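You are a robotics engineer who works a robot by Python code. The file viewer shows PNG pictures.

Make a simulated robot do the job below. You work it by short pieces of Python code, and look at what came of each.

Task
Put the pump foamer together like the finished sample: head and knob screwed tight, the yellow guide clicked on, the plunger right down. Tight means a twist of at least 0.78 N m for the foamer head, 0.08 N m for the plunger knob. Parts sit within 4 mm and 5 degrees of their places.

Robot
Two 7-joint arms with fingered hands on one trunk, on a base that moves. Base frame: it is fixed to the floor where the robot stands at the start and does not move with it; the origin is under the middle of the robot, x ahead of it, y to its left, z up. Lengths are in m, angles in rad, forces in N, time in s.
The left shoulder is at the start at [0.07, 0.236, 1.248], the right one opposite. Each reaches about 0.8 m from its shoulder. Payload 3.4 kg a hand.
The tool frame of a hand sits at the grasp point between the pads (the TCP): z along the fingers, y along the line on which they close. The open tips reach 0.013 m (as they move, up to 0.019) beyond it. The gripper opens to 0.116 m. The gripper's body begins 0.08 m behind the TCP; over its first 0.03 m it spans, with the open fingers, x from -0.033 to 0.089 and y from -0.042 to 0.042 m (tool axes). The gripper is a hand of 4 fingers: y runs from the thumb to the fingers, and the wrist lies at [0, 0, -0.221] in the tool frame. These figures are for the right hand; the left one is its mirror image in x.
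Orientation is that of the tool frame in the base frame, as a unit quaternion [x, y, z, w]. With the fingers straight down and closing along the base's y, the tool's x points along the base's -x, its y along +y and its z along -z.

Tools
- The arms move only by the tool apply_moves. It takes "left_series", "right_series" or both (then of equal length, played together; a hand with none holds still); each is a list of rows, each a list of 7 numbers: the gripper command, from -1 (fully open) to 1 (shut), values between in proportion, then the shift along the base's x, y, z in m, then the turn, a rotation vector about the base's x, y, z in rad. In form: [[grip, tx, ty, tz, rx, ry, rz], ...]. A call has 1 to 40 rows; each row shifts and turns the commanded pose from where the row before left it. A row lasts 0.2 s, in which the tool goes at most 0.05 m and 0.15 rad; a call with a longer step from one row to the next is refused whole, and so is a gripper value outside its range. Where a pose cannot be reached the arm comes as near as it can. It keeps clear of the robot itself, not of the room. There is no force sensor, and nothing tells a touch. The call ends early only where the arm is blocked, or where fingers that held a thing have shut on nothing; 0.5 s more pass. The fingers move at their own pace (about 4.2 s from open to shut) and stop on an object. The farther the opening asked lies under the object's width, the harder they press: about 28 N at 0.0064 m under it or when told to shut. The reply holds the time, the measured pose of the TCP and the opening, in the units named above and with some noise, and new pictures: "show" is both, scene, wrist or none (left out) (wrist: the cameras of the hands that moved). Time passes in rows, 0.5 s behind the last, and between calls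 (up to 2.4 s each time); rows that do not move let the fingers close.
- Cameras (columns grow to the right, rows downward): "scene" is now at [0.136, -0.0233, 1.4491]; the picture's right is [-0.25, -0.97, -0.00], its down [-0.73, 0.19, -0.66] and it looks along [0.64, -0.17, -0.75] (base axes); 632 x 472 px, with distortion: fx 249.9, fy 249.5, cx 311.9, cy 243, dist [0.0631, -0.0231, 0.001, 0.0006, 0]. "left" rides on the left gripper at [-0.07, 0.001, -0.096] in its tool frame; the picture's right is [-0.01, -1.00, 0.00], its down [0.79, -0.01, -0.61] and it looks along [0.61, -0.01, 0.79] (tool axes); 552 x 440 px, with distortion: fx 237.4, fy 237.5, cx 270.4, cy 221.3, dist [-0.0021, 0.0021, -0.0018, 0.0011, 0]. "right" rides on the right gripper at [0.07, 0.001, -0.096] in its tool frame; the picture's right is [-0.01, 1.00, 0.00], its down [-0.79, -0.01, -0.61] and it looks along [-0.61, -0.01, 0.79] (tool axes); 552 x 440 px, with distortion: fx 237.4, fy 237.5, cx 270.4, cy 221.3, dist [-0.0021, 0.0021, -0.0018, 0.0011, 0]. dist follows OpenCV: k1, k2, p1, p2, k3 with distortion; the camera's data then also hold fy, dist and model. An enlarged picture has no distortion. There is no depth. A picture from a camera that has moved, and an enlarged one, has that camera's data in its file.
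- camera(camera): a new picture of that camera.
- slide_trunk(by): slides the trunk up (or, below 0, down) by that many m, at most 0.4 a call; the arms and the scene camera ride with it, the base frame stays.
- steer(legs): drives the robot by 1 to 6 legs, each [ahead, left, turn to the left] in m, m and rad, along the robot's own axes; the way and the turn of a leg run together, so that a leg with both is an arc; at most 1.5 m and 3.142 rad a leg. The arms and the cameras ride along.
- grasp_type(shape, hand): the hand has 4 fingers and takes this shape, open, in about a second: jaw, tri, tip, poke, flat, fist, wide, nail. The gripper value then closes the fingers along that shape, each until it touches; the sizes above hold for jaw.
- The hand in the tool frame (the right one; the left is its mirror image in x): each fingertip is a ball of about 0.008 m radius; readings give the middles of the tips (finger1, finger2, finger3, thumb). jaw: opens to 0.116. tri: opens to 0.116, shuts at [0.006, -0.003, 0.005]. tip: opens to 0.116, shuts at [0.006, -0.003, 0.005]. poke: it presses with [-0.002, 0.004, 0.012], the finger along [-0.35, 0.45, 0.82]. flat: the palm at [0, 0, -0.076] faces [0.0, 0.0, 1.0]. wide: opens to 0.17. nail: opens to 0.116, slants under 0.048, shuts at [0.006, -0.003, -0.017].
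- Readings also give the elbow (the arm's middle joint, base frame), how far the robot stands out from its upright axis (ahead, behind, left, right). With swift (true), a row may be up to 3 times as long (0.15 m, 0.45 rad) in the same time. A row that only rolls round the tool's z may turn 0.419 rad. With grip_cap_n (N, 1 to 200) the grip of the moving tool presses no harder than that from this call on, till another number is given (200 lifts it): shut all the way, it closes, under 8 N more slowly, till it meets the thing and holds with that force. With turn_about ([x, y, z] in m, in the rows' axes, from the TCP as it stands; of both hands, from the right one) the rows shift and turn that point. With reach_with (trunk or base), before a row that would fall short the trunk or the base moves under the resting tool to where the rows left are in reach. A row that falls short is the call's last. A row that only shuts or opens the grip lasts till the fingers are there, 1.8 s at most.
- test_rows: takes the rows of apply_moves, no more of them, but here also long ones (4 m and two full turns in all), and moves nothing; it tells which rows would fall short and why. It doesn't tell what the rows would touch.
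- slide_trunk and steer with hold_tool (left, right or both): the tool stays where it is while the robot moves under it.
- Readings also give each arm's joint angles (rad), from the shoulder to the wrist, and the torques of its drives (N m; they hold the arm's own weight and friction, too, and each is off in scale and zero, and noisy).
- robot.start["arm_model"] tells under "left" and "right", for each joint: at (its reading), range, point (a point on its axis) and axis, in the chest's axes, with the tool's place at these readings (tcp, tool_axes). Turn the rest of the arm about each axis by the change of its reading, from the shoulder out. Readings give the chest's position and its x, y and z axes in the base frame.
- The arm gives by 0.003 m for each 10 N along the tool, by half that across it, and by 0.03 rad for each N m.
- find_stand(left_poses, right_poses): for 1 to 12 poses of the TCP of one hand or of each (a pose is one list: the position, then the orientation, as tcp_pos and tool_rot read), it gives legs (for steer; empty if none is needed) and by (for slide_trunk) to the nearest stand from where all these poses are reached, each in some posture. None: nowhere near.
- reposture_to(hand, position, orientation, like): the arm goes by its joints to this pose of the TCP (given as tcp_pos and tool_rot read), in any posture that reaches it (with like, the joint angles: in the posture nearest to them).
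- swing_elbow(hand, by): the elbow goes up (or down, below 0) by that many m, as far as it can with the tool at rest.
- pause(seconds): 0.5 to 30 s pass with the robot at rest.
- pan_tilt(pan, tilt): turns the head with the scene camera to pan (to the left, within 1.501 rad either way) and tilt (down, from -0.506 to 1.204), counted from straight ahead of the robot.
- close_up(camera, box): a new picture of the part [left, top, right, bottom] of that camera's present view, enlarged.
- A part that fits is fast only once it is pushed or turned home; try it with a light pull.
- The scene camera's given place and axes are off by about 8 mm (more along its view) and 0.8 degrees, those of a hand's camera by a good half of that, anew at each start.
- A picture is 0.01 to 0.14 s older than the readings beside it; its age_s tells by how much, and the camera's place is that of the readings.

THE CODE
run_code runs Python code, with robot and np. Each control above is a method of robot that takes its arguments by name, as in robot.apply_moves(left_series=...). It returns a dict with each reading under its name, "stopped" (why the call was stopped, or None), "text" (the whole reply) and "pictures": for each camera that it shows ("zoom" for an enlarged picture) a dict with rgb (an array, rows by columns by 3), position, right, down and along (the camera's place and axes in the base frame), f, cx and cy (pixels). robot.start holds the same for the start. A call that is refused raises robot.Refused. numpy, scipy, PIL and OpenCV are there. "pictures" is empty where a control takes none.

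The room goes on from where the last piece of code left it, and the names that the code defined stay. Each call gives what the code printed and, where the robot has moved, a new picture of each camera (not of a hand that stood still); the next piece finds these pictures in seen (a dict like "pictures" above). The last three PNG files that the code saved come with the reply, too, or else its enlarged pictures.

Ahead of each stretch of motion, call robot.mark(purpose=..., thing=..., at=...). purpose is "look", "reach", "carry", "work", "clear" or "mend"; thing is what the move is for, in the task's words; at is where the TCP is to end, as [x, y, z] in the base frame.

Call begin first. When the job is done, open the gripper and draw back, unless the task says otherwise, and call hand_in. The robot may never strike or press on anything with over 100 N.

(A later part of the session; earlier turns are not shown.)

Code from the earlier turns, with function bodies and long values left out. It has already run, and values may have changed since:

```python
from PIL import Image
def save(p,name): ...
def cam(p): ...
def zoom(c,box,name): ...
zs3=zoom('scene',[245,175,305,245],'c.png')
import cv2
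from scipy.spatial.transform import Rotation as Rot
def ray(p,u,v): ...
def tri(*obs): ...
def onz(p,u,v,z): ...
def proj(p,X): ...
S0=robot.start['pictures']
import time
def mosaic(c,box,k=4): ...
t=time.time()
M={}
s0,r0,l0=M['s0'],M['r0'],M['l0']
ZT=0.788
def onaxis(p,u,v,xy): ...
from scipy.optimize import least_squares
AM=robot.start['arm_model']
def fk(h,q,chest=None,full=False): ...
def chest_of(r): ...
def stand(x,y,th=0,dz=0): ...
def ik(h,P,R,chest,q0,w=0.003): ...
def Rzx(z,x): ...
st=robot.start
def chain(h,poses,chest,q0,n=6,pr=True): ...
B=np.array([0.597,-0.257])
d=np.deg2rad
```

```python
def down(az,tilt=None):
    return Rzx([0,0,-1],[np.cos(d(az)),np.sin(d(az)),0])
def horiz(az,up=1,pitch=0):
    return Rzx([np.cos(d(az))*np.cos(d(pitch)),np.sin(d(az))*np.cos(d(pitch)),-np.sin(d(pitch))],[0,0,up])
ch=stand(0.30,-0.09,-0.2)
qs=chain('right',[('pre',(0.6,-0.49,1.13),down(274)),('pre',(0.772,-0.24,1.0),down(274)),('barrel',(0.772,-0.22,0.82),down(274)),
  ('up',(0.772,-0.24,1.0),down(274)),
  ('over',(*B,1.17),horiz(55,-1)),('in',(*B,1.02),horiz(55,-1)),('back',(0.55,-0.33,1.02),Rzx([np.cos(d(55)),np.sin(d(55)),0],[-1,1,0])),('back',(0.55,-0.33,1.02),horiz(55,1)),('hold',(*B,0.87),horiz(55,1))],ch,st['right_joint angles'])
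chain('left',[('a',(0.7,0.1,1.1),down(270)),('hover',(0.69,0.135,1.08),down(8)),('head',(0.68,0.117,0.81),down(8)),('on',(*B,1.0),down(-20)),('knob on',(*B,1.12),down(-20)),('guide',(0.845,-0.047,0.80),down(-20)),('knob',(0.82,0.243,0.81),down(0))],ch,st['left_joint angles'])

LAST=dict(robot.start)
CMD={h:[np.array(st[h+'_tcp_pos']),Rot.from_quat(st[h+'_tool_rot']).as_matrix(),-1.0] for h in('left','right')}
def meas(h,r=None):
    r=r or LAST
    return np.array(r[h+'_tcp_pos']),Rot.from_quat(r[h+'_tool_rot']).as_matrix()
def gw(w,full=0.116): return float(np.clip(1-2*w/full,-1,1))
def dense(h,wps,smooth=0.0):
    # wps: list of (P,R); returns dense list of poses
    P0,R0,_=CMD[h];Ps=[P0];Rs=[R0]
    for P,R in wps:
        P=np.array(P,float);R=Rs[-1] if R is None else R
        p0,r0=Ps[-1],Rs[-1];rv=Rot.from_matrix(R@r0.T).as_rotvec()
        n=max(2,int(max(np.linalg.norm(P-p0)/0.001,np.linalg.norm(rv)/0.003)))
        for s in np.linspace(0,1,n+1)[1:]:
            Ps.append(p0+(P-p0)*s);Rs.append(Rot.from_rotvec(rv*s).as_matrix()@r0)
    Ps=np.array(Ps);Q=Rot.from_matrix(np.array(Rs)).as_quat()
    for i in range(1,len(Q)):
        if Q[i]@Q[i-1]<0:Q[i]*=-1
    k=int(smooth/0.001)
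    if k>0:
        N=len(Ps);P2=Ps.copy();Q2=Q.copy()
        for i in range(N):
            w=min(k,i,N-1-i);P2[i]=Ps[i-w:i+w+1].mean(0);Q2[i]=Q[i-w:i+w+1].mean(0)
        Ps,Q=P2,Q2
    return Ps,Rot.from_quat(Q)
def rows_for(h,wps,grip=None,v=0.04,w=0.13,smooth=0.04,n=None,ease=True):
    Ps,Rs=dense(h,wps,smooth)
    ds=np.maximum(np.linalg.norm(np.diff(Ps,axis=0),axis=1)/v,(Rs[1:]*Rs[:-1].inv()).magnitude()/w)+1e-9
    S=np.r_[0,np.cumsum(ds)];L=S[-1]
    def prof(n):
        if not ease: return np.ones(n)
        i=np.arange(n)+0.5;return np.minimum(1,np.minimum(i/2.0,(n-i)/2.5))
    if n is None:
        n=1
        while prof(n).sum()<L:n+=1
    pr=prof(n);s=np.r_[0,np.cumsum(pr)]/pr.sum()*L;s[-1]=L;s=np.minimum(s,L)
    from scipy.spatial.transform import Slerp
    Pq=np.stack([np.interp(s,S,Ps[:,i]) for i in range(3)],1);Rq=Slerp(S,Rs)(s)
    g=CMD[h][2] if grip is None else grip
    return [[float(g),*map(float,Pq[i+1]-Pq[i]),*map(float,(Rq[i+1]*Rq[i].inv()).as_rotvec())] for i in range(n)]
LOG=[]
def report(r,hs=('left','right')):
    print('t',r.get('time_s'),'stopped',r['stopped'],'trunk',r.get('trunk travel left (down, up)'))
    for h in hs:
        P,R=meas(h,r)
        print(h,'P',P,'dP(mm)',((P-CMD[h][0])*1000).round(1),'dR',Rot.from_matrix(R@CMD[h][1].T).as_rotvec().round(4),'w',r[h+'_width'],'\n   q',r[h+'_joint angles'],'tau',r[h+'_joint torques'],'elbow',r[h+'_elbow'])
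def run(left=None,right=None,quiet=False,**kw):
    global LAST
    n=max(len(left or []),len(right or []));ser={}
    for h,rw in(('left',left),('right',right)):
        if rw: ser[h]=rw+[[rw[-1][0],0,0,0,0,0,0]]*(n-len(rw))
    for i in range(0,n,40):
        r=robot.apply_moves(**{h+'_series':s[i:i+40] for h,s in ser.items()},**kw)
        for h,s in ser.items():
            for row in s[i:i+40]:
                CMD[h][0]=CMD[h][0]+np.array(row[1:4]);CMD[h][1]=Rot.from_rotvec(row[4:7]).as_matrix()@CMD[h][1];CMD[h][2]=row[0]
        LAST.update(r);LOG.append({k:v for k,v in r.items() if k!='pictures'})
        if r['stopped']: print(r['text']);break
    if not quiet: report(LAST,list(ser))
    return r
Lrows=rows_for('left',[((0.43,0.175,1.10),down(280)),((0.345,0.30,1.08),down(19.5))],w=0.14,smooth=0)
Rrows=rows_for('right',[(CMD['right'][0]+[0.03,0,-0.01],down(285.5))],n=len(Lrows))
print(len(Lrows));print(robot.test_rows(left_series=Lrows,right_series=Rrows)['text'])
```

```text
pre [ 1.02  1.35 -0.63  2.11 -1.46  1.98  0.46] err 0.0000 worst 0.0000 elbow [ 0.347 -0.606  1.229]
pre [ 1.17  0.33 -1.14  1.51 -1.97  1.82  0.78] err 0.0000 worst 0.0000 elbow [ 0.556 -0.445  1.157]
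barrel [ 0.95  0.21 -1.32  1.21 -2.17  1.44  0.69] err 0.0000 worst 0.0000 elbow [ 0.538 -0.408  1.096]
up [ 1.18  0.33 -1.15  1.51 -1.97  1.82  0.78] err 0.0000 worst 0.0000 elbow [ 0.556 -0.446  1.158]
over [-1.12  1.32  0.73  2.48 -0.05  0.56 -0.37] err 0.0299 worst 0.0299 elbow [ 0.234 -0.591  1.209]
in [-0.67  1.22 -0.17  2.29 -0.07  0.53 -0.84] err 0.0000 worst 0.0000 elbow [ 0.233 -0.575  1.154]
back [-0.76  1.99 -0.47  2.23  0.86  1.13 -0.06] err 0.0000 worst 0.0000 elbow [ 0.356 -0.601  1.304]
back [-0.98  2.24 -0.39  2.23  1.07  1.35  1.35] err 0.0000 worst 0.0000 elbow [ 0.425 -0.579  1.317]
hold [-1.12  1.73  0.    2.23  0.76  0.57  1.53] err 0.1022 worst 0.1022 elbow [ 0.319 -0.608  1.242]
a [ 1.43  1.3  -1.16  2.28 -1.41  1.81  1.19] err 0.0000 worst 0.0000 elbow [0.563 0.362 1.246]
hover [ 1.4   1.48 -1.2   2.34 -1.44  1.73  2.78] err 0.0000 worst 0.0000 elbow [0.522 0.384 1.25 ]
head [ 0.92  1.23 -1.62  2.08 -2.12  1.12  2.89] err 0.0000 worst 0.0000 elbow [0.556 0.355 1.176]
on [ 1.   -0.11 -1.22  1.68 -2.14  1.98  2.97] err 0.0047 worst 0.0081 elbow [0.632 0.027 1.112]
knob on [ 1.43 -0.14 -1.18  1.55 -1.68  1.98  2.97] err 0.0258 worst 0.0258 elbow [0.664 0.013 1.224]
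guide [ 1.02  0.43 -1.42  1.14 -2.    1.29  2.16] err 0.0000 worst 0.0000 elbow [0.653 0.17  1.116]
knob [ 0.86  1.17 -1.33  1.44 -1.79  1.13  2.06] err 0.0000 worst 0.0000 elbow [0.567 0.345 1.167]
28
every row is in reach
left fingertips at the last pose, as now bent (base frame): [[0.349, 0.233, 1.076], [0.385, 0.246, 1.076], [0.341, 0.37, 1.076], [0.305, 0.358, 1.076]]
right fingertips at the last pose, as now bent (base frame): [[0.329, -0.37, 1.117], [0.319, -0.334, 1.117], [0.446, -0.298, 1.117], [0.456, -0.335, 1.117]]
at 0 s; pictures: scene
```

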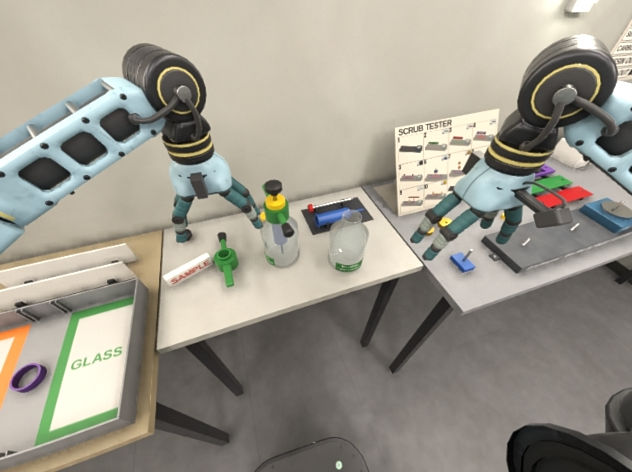

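```python
Lrows=rows_for('left',[((0.43,0.175,1.10),down(270)),((0.345,0.30,1.08),down(0))],w=0.14,smooth=0)
Rrows=rows_for('right',[(CMD['right'][0]+[0.05,0.02,-0.01],down(285.5))],n=len(Lrows))
robot.mark(purpose='reach',thing='foamer head and blue pump barrel',at=[0.345,0.30,1.08])
r=run(Lrows,Rrows)
M['s1']=mosaic('scene',[150,160,430,360],4);save(M['s1'],'a.png')
M['l1']=mosaic('left',[0,100,420,340],4);save(M['l1'],'b.png')
M['r1']=mosaic('right',[0,40,330,340],3);save(M['r1'],'c.png')
for k in('s1','l1','r1'):print(cam(M[k]))
print(r['text'])
```

```text
t 6.3 stopped None trunk [-0.755, 0.185]
left P [0.3449 0.3028 1.0806] dP(mm) [-0.1  2.8  0.6] dR [ 0.002  0.004 -0.004] w 0.1158 
   q [1.555, 1.485, -1.351, 2.316, -1.431, 1.724, 2.407] tau [7.04, 0.01, 5.1, -0.12, 0.14, 0.06, 0.02] elbow [0.1227, 0.507, 1.2544]
right P [ 0.407  -0.3146  1.1249] dP(mm) [0.5 0.8 3.3] dR [-0.0008  0.0056  0.0033] w 0.1156 
   q [1.278, 1.236, -0.92, 2.014, -1.496, 1.951, 0.489] tau [9.19, 2.3, 3.53, -0.37, -0.03, 0.05, -0.09] elbow [0.183, -0.4888, 1.2315]
{'position': array([ 0.1349, -0.0216,  1.4492]), 'right': array([-0.2541, -0.9672,  0.0005]), 'down': array([-0.7287,  0.1911, -0.6576]), 'along': array([ 0.636 , -0.1674, -0.7533]), 'f': 999.6, 'cx': np.float64(639.6682878214073), 'cy': np.float64(330.6430536176998), 'cam': 'scene', 'sd': array([0., 0., 0.])}
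{'position': array([0.2745, 0.3038, 1.1764]), 'right': array([-0.003 ,  1.    ,  0.0029]), 'down': array([0.7974, 0.0007, 0.6034]), 'along': array([ 0.6034,  0.0042, -0.7974]), 'f': 949.6, 'cx': np.float64(1085.9755136623596), 'cy': np.float64(486.2385460693154), 'cam': 'left', 'sd': array([0., 0., 0.])}
{'position': array([ 0.4245, -0.3794,  1.2203]), 'right': array([-0.9651, -0.2618,  0.0074]), 'down': array([-0.204 ,  0.769 ,  0.6058]), 'along': array([-0.1642,  0.5832, -0.7955]), 'f': 712.2, 'cx': np.float64(814.4744140073426), 'cy': np.float64(543.7031685678073), 'cam': 'right', 'sd': array([0., 0., 0.])}
time_s: 6.3
left_tcp_pos: [0.3449, 0.3028, 1.0806]
left_tool_rot: [1.0, -0.002, -0.002, -0.001]
left_width: 0.1158
left_shape: jaw
left_fingertips: [[-0.0191, 0.0658, 0.0054], [0.0186, 0.0665, 0.0043], [0.0186, -0.0663, 0.005], [-0.0198, -0.0654, 0.0056]]
left_joint angles: [1.555, 1.485, -1.351, 2.316, -1.431, 1.724, 2.407]
left_joint torques: [7.04, 0.01, 5.1, -0.12, 0.14, 0.06, 0.02]
left_elbow: [0.1227, 0.507, 1.2544]
right_tcp_pos: [0.407, -0.3146, 1.1249]
right_tool_rot: [0.797, -0.604, -0.002, 0.002]
right_width: 0.1156
right_shape: jaw
right_fingertips: [[0.0189, 0.0658, 0.0045], [-0.0189, 0.0655, 0.0047], [-0.0189, -0.0663, 0.0046], [0.0188, -0.0654, 0.0047]]
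right_joint angles: [1.278, 1.236, -0.92, 2.014, -1.496, 1.951, 0.489]
right_joint torques: [9.19, 2.3, 3.53, -0.37, -0.03, 0.05, -0.09]
right_elbow: [0.183, -0.4888, 1.2315]
left joints allow a turn about the tool's z of: [5.411, -0.524]
right joints allow a turn about the tool's z of: [2.443, -3.491]
trunk travel left (down, up): [-0.755, 0.185]
robot x, y, heading: [-0.0009, 0.0045, -0.001]
stands out: [0.487, 0.263, 0.572, 0.559]
chest position: [0.0024, -0.0005, 1.2487]
chest axes: [[1.0, 0.0, -0.0018], [0.0, 1.0, 0.0], [0.0018, 0.0, 1.0]]
head pan, tilt: [-0.257, 0.852]
at 6 s; pictures: scene, right, left, a.png, b.png, c.png
```

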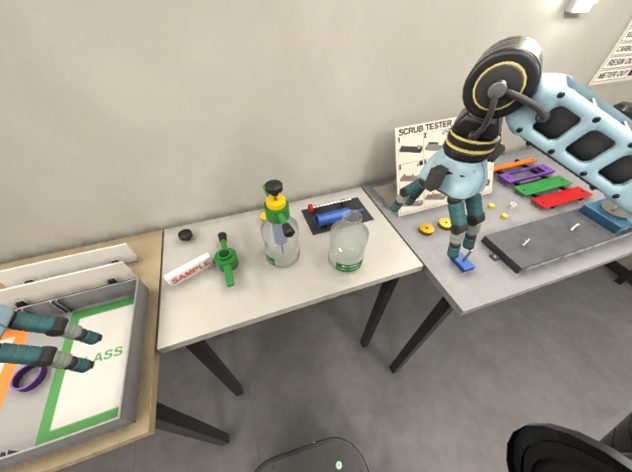

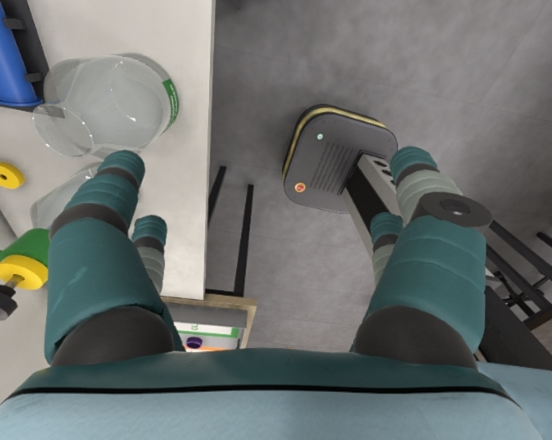

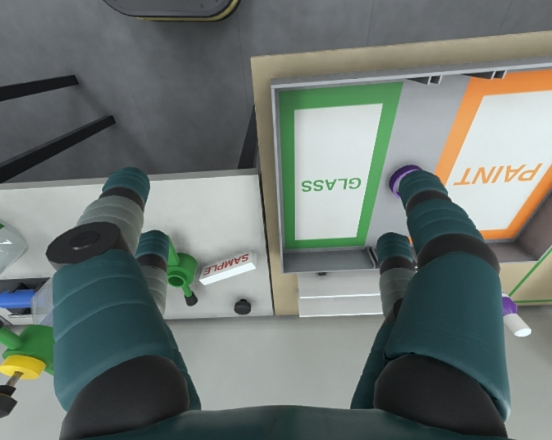

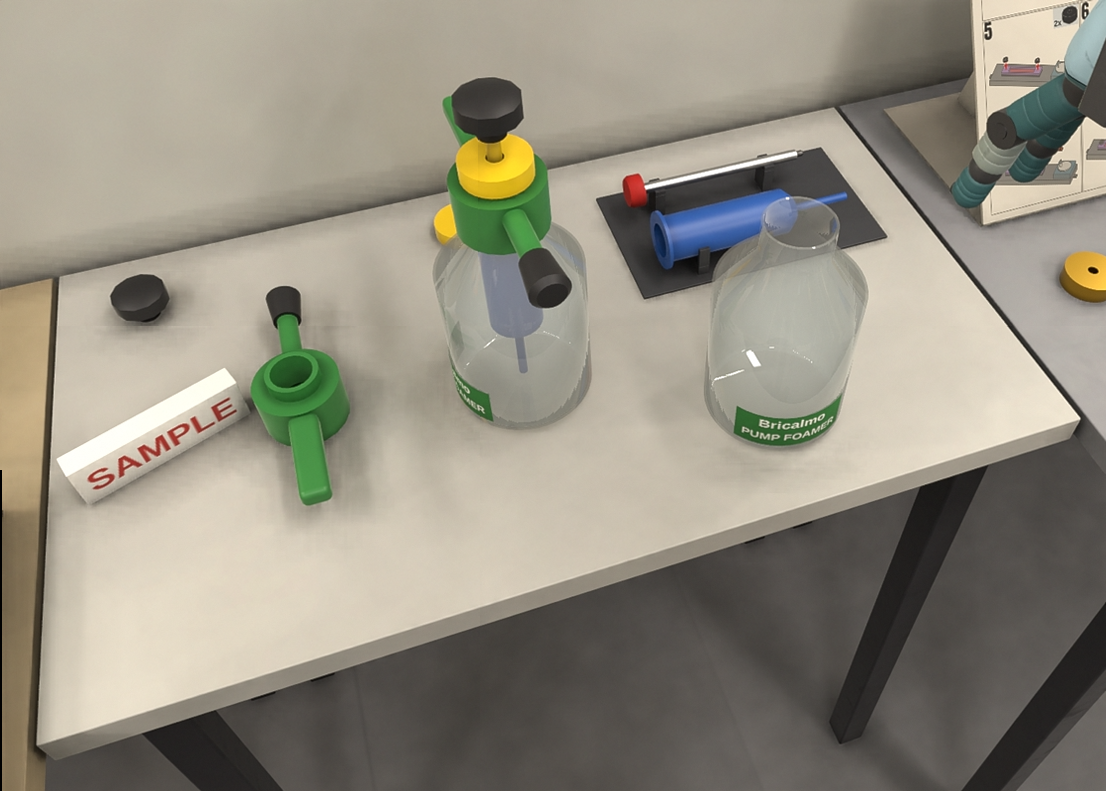

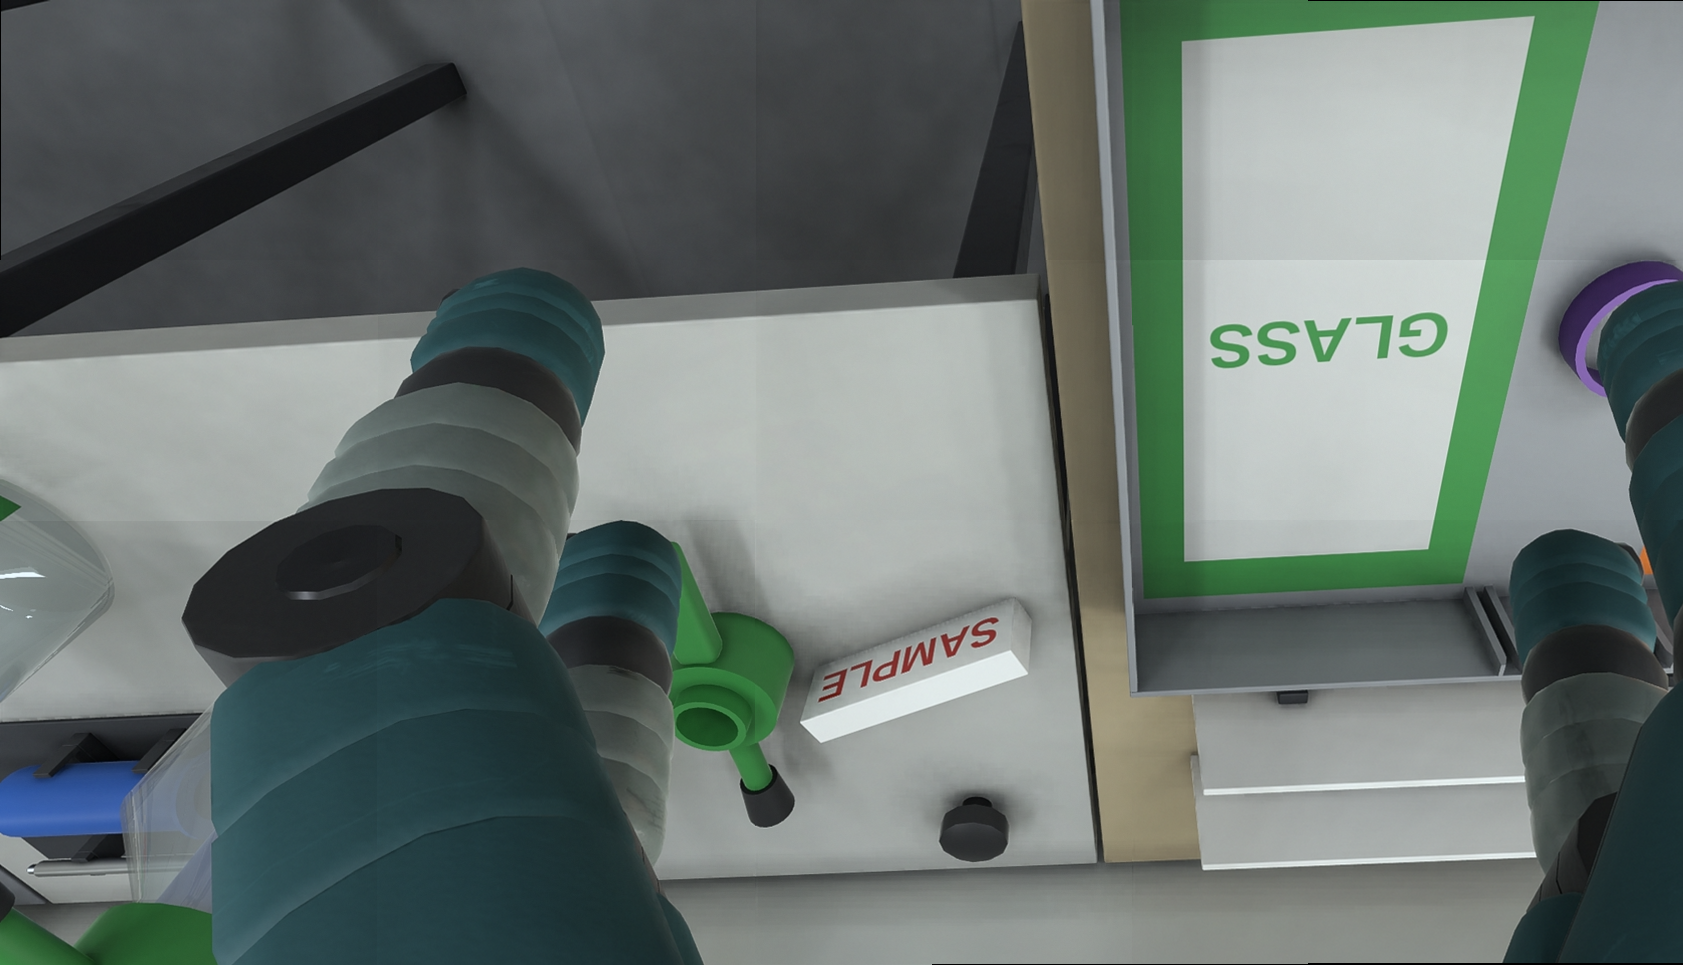

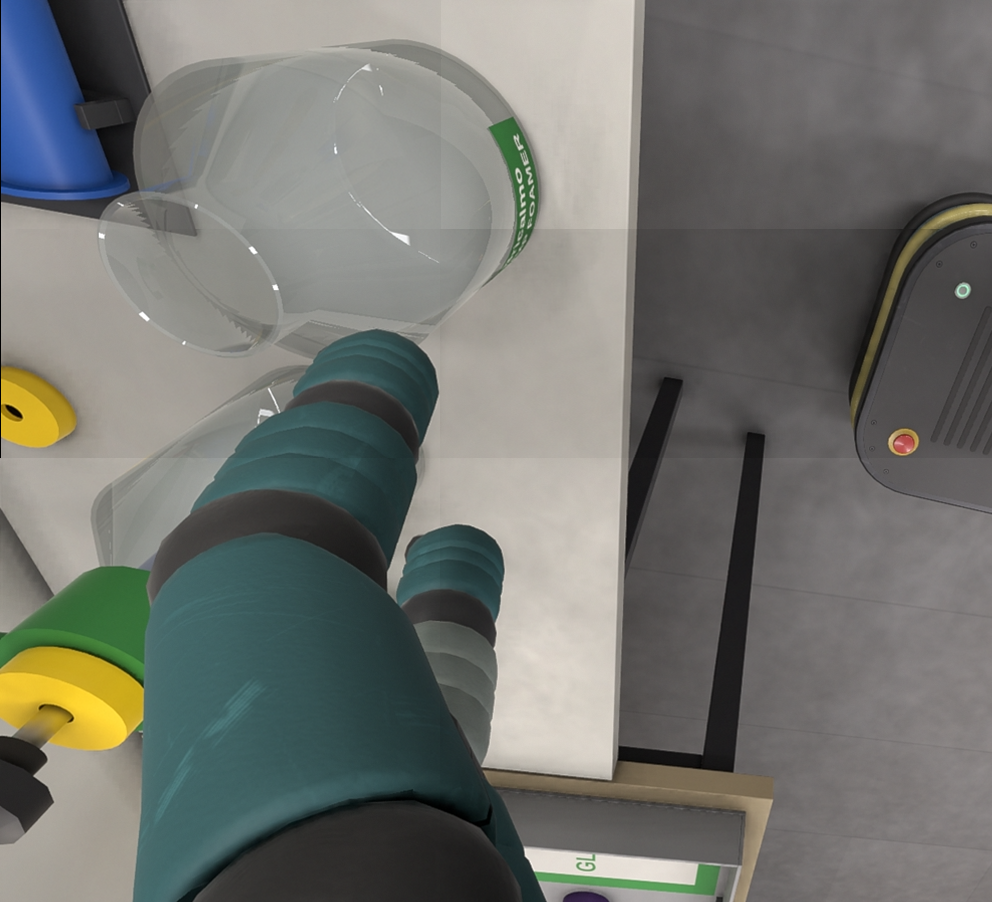

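```python
pb=onz(s0,1098,458,ZT);print(pb,onaxis(s0,1082,112,pb[:2]+[0.06,0]),onaxis(s0,1082,112,pb[:2]+[0.03,0]))
top=onaxis(s0,1082,112,pb[:2]+[0.03,0])
assert pb[0]>0.72 or top[2]<1.09
def resync(hs=('left','right')):
    for h in hs: CMD[h][0],CMD[h][1]=meas(h)
robot.mark(purpose='reach',thing='blue pump barrel',at=[0.636,-0.48,1.125])
r=robot.steer(legs=[[0.3075,-0.06,-0.2]]);LAST.update(r);resync()
print(r['text'])
robot.mark(purpose='look',thing='pump foamer parts',at=list(map(float,meas('right')[0])))
r=robot.pan_tilt(pan=0.15,tilt=1.12);LAST.update(r)
M['s2']=mosaic('scene',[90,110,520,400],4);save(M['s2'],'a.png')
print(cam(M['s2']))
```

```text
[ 0.7423 -0.5244  0.788 ] [ 0.835  -0.4736  1.0881] [ 0.8138 -0.46    1.0991]
time_s: 9.4
left_tcp_pos: [0.6929, 0.1361, 1.0818]
left_tool_rot: [0.994, -0.105, -0.001, 0.0]
left_width: 0.1158
left_shape: jaw
left_fingertips: [[-0.0191, 0.0658, 0.0054], [0.0186, 0.0665, 0.0043], [0.0186, -0.0663, 0.005], [-0.0198, -0.0654, 0.0056]]
left_joint angles: [1.555, 1.485, -1.349, 2.314, -1.431, 1.724, 2.405]
left_joint torques: [6.0, -0.8, 4.58, -0.38, 0.03, -0.01, -0.04]
left_elbow: [0.517, 0.3825, 1.2544]
right_tcp_pos: [0.6292, -0.4805, 1.1248]
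right_tool_rot: [0.731, -0.682, -0.001, 0.002]
right_width: 0.1156
right_shape: jaw
right_fingertips: [[0.0189, 0.0658, 0.0045], [-0.0189, 0.0655, 0.0047], [-0.0189, -0.0663, 0.0046], [0.0188, -0.0654, 0.0047]]
right_joint angles: [1.278, 1.237, -0.92, 2.018, -1.496, 1.95, 0.49]
right_joint torques: [9.03, 1.38, 3.21, -0.76, -0.2, 0.04, -0.11]
right_elbow: [0.3731, -0.6046, 1.2313]
trunk travel left (down, up): [-0.755, 0.185]
robot x, y, heading: [0.2967, -0.09, -0.204]
stands out: [0.486, 0.263, 0.572, 0.559]
chest position: [0.2977, -0.0911, 1.2482]
chest axes: [[0.979, -0.204, -0.0012], [0.204, 0.979, -0.0001], [0.0012, -0.0001, 1.0]]
head pan, tilt: [-0.257, 0.852]
{'position': array([ 0.4139, -0.1049,  1.4288]), 'right': array([-0.055 , -0.9985, -0.0003]), 'down': array([-0.8992,  0.0496, -0.4346]), 'along': array([ 0.434 , -0.0236, -0.9006]), 'f': 999.6, 'cx': np.float64(870.3533691115086), 'cy': np.float64(527.2822909416327), 'cam': 'scene', 'sd': array([0., 0., 0.])}
at 11 s; pictures: scene, right, left, a.png
```

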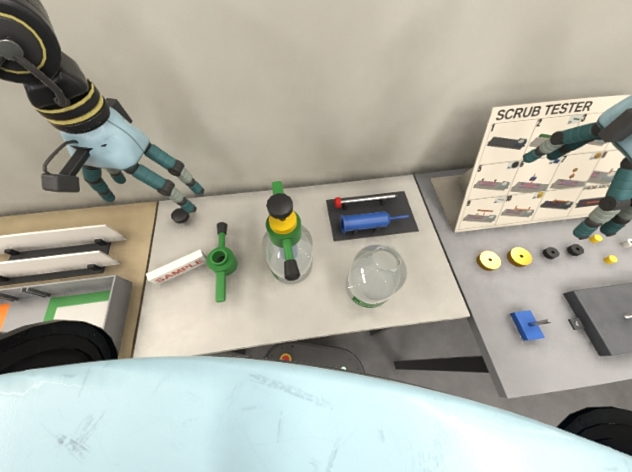

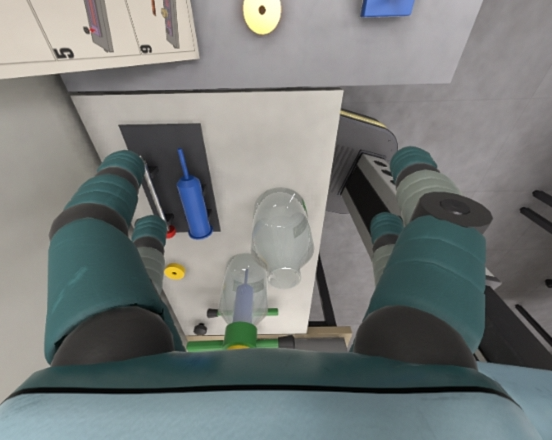

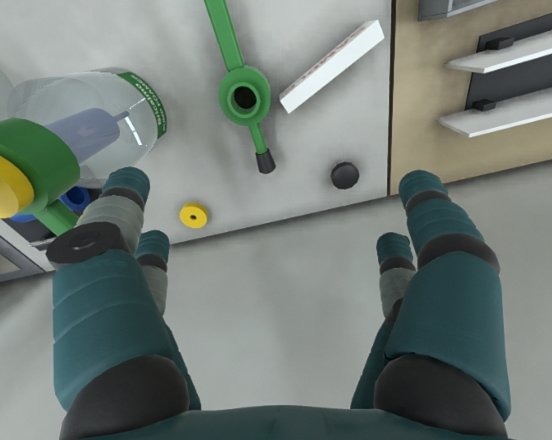

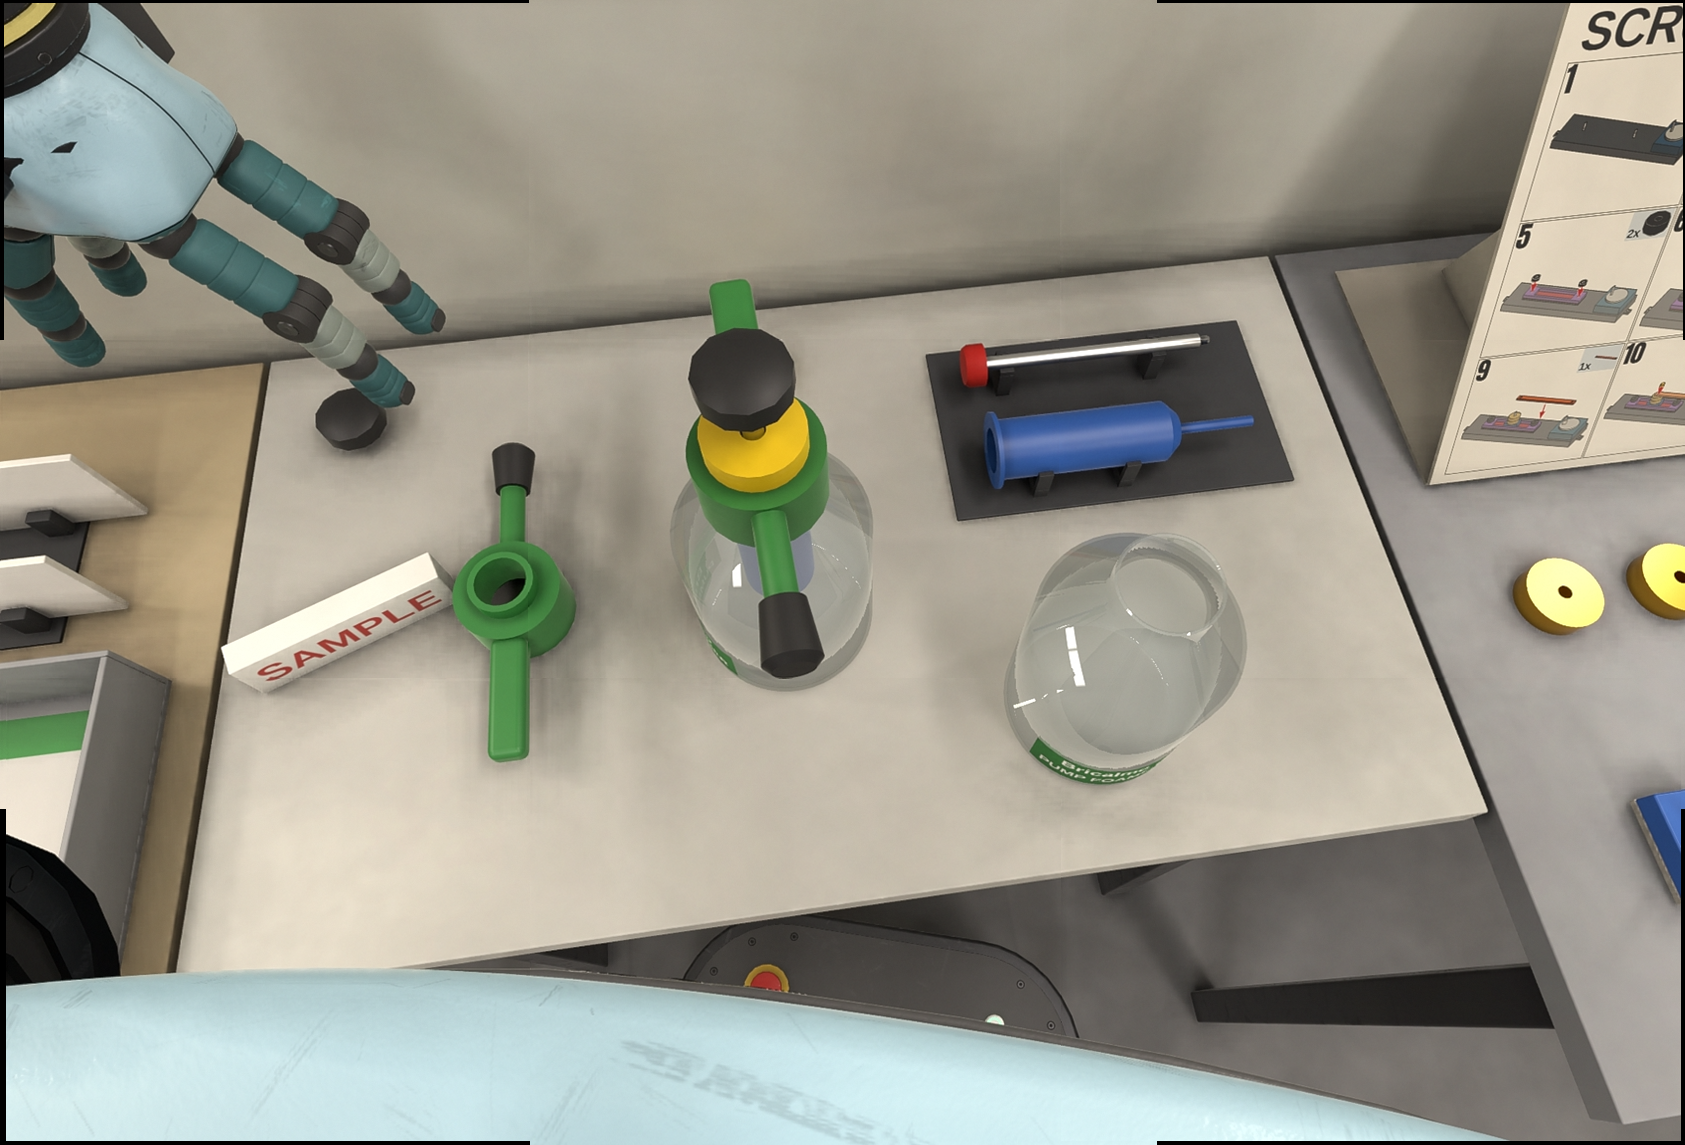

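```python
M['r2']=mosaic('right',[50,0,470,360],4);save(M['r2'],'a.png')
M['l2']=mosaic('left',[0,0,480,290],4);save(M['l2'],'b.png')
print(cam(M['r2']),cam(M['l2']))
```

```text
{'position': array([ 0.6335, -0.5501,  1.2186]), 'right': array([-0.9983, -0.0578,  0.0056]), 'down': array([-0.0426,  0.794 ,  0.6064]), 'along': array([-0.0395,  0.6052, -0.7951]), 'f': 949.6, 'cx': np.float64(885.8637260099671), 'cy': np.float64(884.1379572045958), 'cam': 'right', 'sd': array([0., 0., 0.])} {'position': array([0.6279, 0.1513, 1.1783]), 'right': array([0.2002, 0.9797, 0.0009]), 'down': array([ 0.7814, -0.1603,  0.6031]), 'along': array([ 0.591 , -0.12  , -0.7977]), 'f': 949.6, 'cx': np.float64(1085.5732260114382), 'cy': np.float64(883.9377674712765), 'cam': 'left', 'sd': array([0., 0., 0.])}
at 11 s; pictures: a.png, b.png
```

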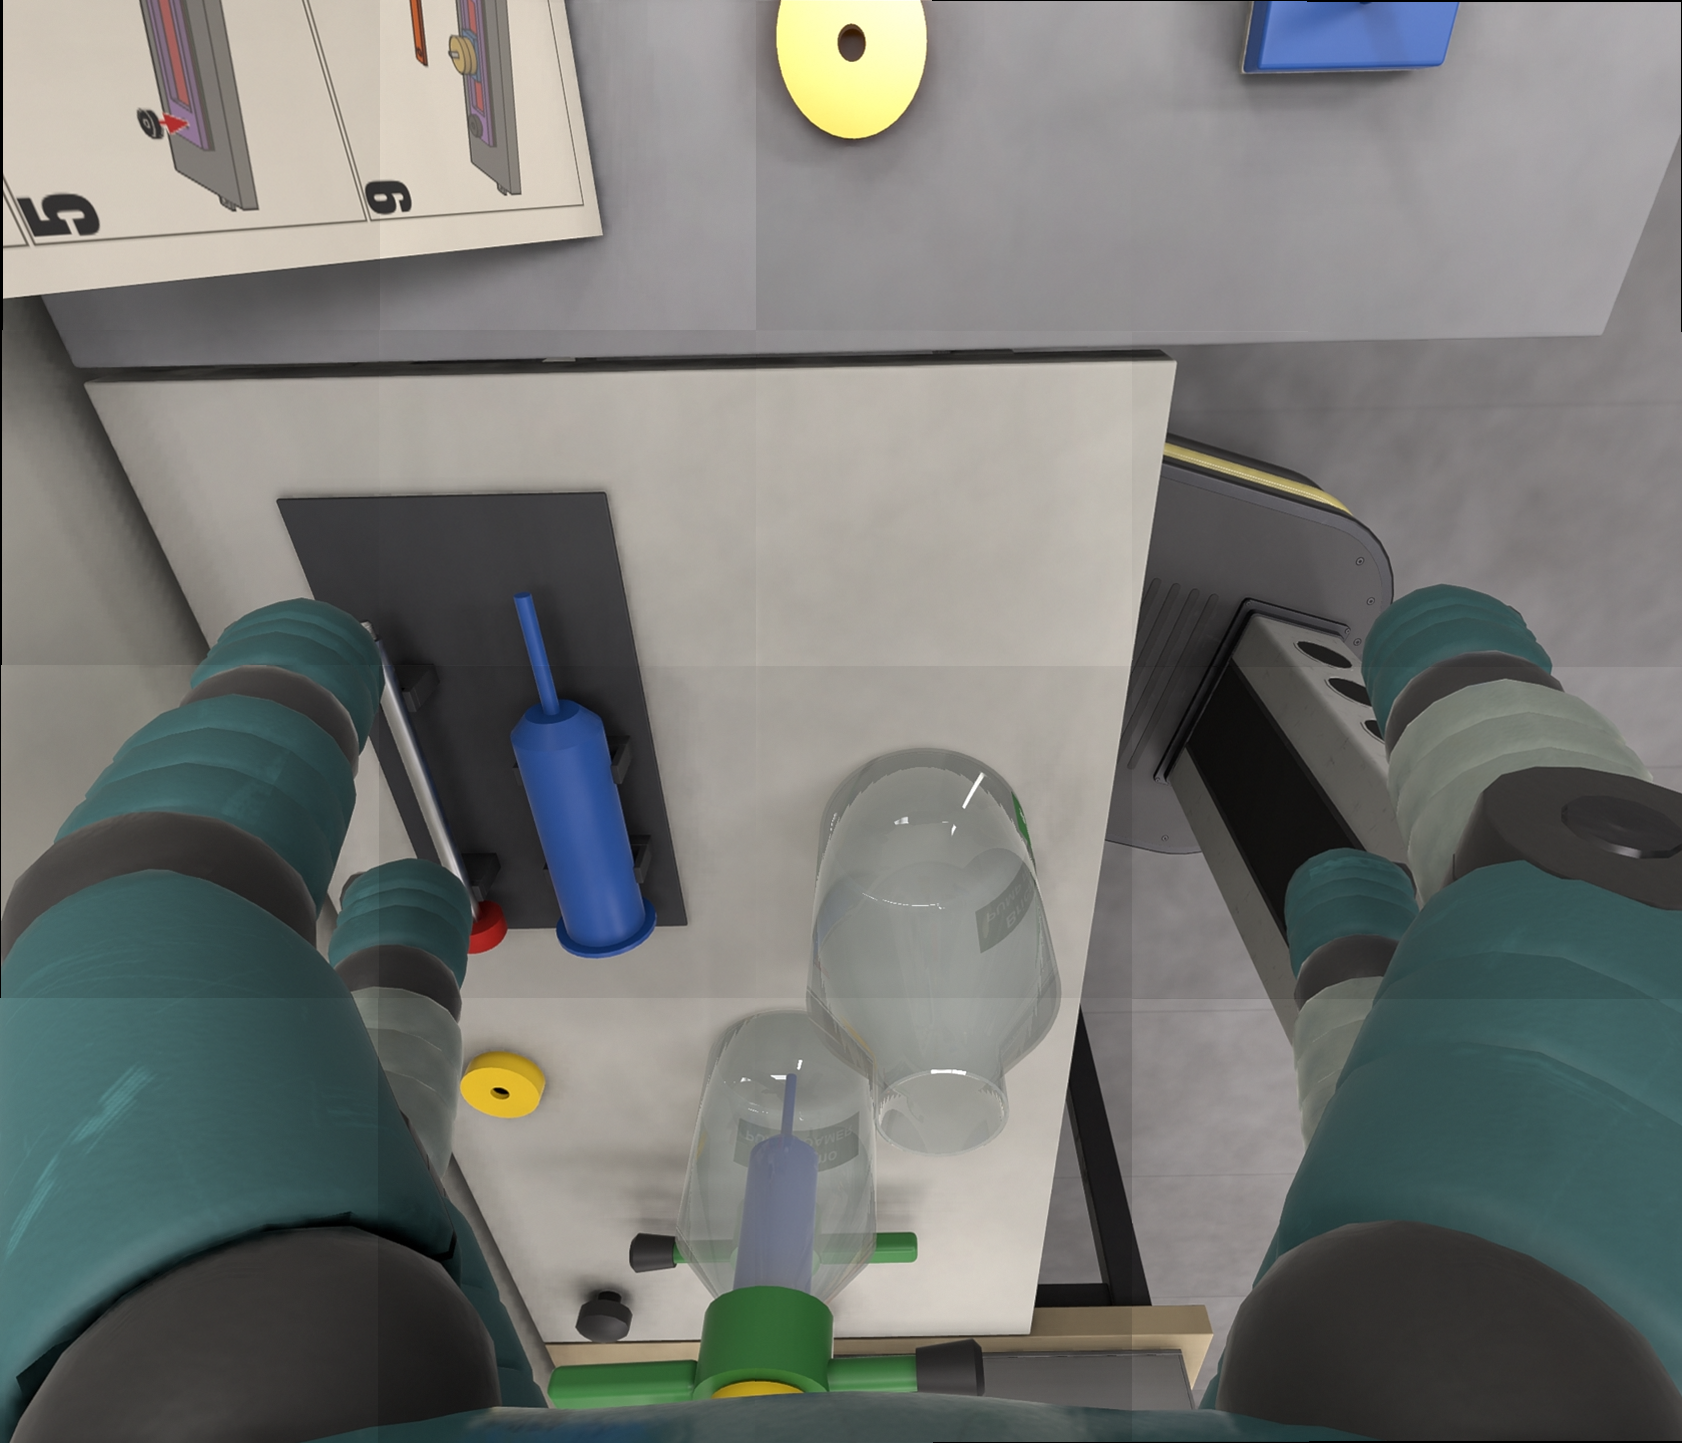

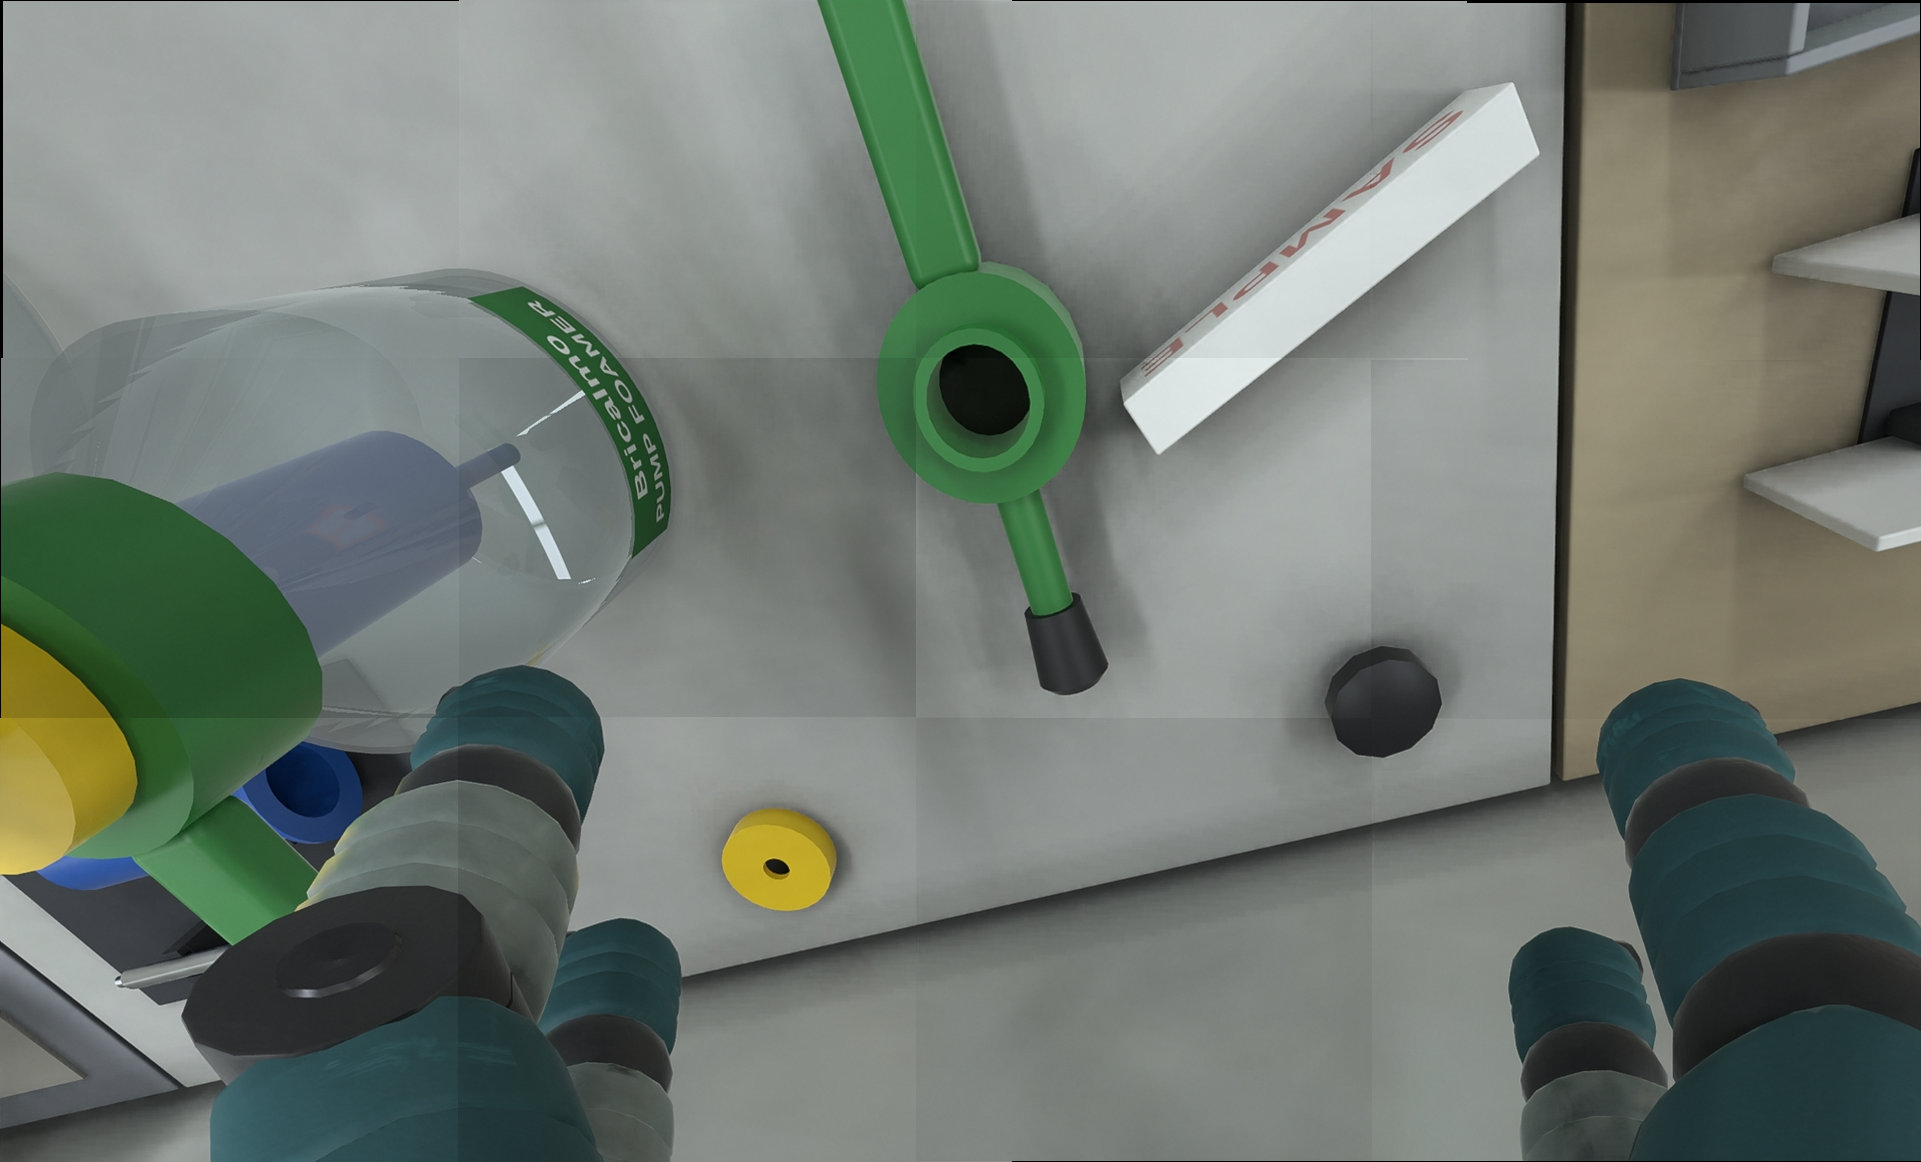

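```python
OBS={
'tNL':dict(s0=(152,980),s1=(37,744),r2=(1030,1334),r1=(612,779),l0=(226,404),l1=(1038,298)),
'tNR':dict(s0=(1195,657),s1=(1079,419),s2=(1487,811),r0=(544,308),r2=(1176,361)),
'tFR':dict(s0=(950,342),s1=(835,108),s2=(1269,257),r0=(698,810),r2=(86,383),l2=(188,1086)),
'tFL':dict(s0=(174,514),s1=(60,277),s2=(271,362),r0=(1726,756),r2=(545,1342),l1=(1096,862),l2=(1550,784)),
'mFL':dict(s0=(712,434),s1=(597,198),s2=(926,355)),
'mFR':dict(s0=(937,383),s1=(821,149),s2=(1236,321),r0=(743,763),r2=(278,500),l2=(160,1005)),
'mNR':dict(s0=(1002,471),s1=(886,237),s2=(1293,480),r0=(711,631),r2=(606,493)),
'mNL':dict(s0=(760,532),s1=(644,297),s2=(958,520),r0=(1083,608),r2=(687,925),r1=(197,236)),
'sA':dict(l2=(1512,83),l1=(1011,651),s2=(234,675),s1=(68,477)),
'sD':dict(l2=(1539,153),l1=(1028,673),s2=(222,649),s1=(57,459)),
'sC':dict(l2=(1158,454),l1=(821,742),s2=(428,553),s1=(225,370)),
'sB':dict(l2=(1124,404),l1=(801,721),s2=(440,578),s1=(238,387)),
'guide':dict(l2=(777,869),r2=(500,1093),r1=(12,412)),
'head':dict(l2=(979,401),l1=(707,724),s1=(291,371),s2=(499,581)),
'rodtip':dict(l2=(117,982),l1=(28,870),s2=(1208,340),s1=(802,153),r0=(792,766)),
'tubetip':dict(s2=(1253,421),s1=(846,196),r0=(763,702),r2=(522,597)),
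'board':dict(s0=(1098,458),s2=(1427,485),r2=(602,236),r0=(565,626),s1=(984,223)),
'ydisk':dict(r2=(852,43),s2=(1565,592),s1=(1093,270),r0=(433,532)),
}
def crop(p,u,v,r=30,s=4):
    A=np.array([[s,0,-(u-r)*s],[0,s,-(v-r)*s]],float)
    return cv2.warpAffine(p['rgb'],A,(2*r*s,2*r*s),flags=cv2.INTER_CUBIC)
def sheet(names,fn):
    rows=[]
    for n in names:
        row=[]
        for k,(u,v) in OBS[n].items():
            im=crop(M[k],u,v,16,5);cv2.drawMarker(im,(80,80),(255,0,255),cv2.MARKER_CROSS,9,1);cv2.putText(im,n+' '+k,(2,12),0,0.45,(255,0,0));row.append(im)
        row+= [np.zeros_like(row[0])]*(8-len(row));rows.append(np.hstack(row[:8]))
    Image.fromarray(np.vstack(rows)).save(fn)
CAL={c:np.zeros(7) for c in('scene','left','right')}
def corr(p,c=None,extra=None,odo=None):
    c=CAL[p['cam']] if c is None else c
    R=np.stack([p['right'],p['down'],p['along']],1);R=Rot.from_matrix(R).as_matrix()
    pos=p['position']+R@c[:3];R=R@Rot.from_rotvec(c[3:6]).as_matrix()
    if extra is not None: pos=pos+extra[:3];R=Rot.from_rotvec(extra[3:6]).as_matrix()@R
    if odo is not None:
        Z=Rot.from_euler('z',odo[2]).as_matrix();pos=Z@pos+[odo[0],odo[1],0];R=Z@R
    q=dict(p);q.update(position=pos,right=R[:,0],down=R[:,1],along=R[:,2],f=p['f']*(1+c[6]));return q
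STAND0={'s0','s1','r0','r1','l0','l1'}
def bundle(fs=1e-5,odos=(0.003,0.003),pr=True):
    names=list(OBS);ims=sorted({k for n in names for k in OBS[n]});cams=['scene','left','right']
    X0=np.array([tri(*[(M[k],*uv) for k,uv in OBS[n].items()])[0] for n in names])
    def unpack(x):
        return x[:21].reshape(3,7),x[21:24],x[24:24+6*len(ims)].reshape(-1,6),x[24+6*len(ims):].reshape(-1,3)
    idx={k:[i for i,n in enumerate(names) if k in OBS[n]] for k in ims};uv={k:np.array([OBS[names[i]][k] for i in idx[k]],float) for k in ims}
    def f(x):
        C,odo,E,X=unpack(x);res=[]
        for j,k in enumerate(ims):
            q=corr(M[k],C[cams.index(M[k]['cam'])],E[j],odo if k in STAND0 else None)
            res.append(((proj(q,X[idx[k]])-uv[k])/1.0).ravel())
        res+=[C[0]/np.r_[[0.006]*2,0.01,[0.01]*3,fs],C[1]/np.r_[[0.003]*2,0.005,[0.006]*3,fs],C[2]/np.r_[[0.003]*2,0.005,[0.006]*3,fs],odo/np.array([odos[0],odos[0],odos[1]]),(E/np.r_[[0.0003]*3,[0.0006]*3]).ravel()]
        zt=X[[names.index(n) for n in('tNL','tNR','tFR','tFL')],2];zm=X[[names.index(n) for n in('mNL','mNR','mFR','mFL')],2]
        res+=[(zt-zt.mean())/0.0003,(zm-zm.mean())/0.0003]
        return np.concatenate(res)
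    x0=np.r_[np.zeros(24+6*len(ims)),X0.ravel()]
    s=least_squares(f,x0,x_scale=0.001,loss='soft_l1',f_scale=2.0)
    C,odo,E,X=unpack(s.x);sd=unpack(np.sqrt(np.diag(np.linalg.inv(s.jac.T@s.jac))))
    n=sum(len(v) for v in idx.values())*2
    print('cost',s.cost,'rms px',np.sqrt(np.mean(s.fun[:n]**2)))
    for c,a,b in zip(cams,C,sd[0]): print(c,(a*1000).round(1),'+-',(b*1000).round(1))
    print('odo',odo*1000,sd[1]*1000)
    if pr:
        for nme,a,b in zip(names,X,sd[3]): print(nme,a,(b*1000).round(1))
        i=0
        for k in ims:
            for j in idx[k]:
                if np.hypot(*s.fun[i:i+2])>2.5: print('out',k,names[j],s.fun[i:i+2])
                i+=2
    return dict(zip(cams,C)),odo,dict(zip(ims,E)),dict(zip(names,X))
res=bundle();res2=bundle(fs=0.01,pr=False)
sheet(list(OBS)[:8],'a.png');sheet(list(OBS)[8:],'b.png')
```

```text
cost 46.889689546425736 rms px 0.736113569340027
scene [ 0.4 -4.8  8.8  4.5  4.2  3.1  0. ] +- [1.6 1.9 2.1 1.8 1.8 1.2 0. ]
left [-1.5 -3.5 -1.  -1.1  1.6 -3.7 -0. ] +- [0.8 1.7 1.9 2.  1.6 1.4 0. ]
right [ 0.5  6.9 -4.5 -6.7 -0.2  2.7  0. ] +- [0.8 1.6 2.  1.1 1.2 1.3 0. ]
odo [ 0.1764 -0.3578  0.0231] [0.6955 0.7437 0.8047]
tNL [0.4545 0.2833 0.8011] [0.9 0.8 2.6]
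tNR [ 0.511  -0.4874  0.8011] [0.7 0.7 2.6]
tFR [ 0.9456 -0.456   0.8011] [0.9 0.8 2.6]
tFL [0.8886 0.3153 0.8013] [1.  1.2 2.6]
mFL [ 0.8648 -0.1757  0.8042] [1.  0.8 2.6]
mFR [ 0.8823 -0.4152  0.8042] [0.8 0.7 2.6]
mNR [ 0.7428 -0.4251  0.8041] [0.7 0.6 2.6]
mNL [ 0.7255 -0.1857  0.8043] [0.6 0.6 2.6]
sA [0.6295 0.2669 0.8409] [0.9 0.9 2.6]
sD [0.6465 0.2754 0.8416] [0.9 0.9 2.6]
sC [0.7034 0.159  0.8413] [0.8 0.7 2.6]
sB [0.6868 0.1504 0.8394] [0.7 0.7 2.7]
guide [ 0.8556 -0.0445  0.8157] [0.7 0.8 2.6]
head [0.6747 0.1068 0.8538] [0.7 0.7 2.6]
rodtip [ 0.8432 -0.3756  0.836 ] [0.8 0.8 2.6]
tubetip [ 0.7738 -0.3913  0.8372] [0.8 0.6 2.7]
board [ 0.7318 -0.5169  0.8085] [0.7 0.7 2.7]
ydisk [ 0.6426 -0.5739  0.8194] [0.7 0.7 2.7]
out s0 tNR [ 0.2515 -2.7639]
out s1 sB [-0.7873 -3.0567]
out s2 sA [-2.5643 -0.6858]
cost 45.75214159106926 rms px 0.7224892315933912
scene [ 1.2 -5.3  8.7  4.2  3.4  3.3 -0.5] +- [1.6 2.  3.9 2.1 1.9 1.3 4.1]
left [-1.8 -2.2  1.4  1.1  2.7 -3.8 -7.5] +- [0.8 1.9 2.6 2.6 1.8 1.5 5.1]
right [ 0.3  7.  -4.9 -6.9  0.   2.7 -0.2] +- [0.9 1.8 2.7 1.7 1.3 1.3 3.9]
odo [ 0.2315 -0.6192  0.28  ] [0.7063 0.775  0.8295]
at 11 s; pictures: a.png, b.png
```

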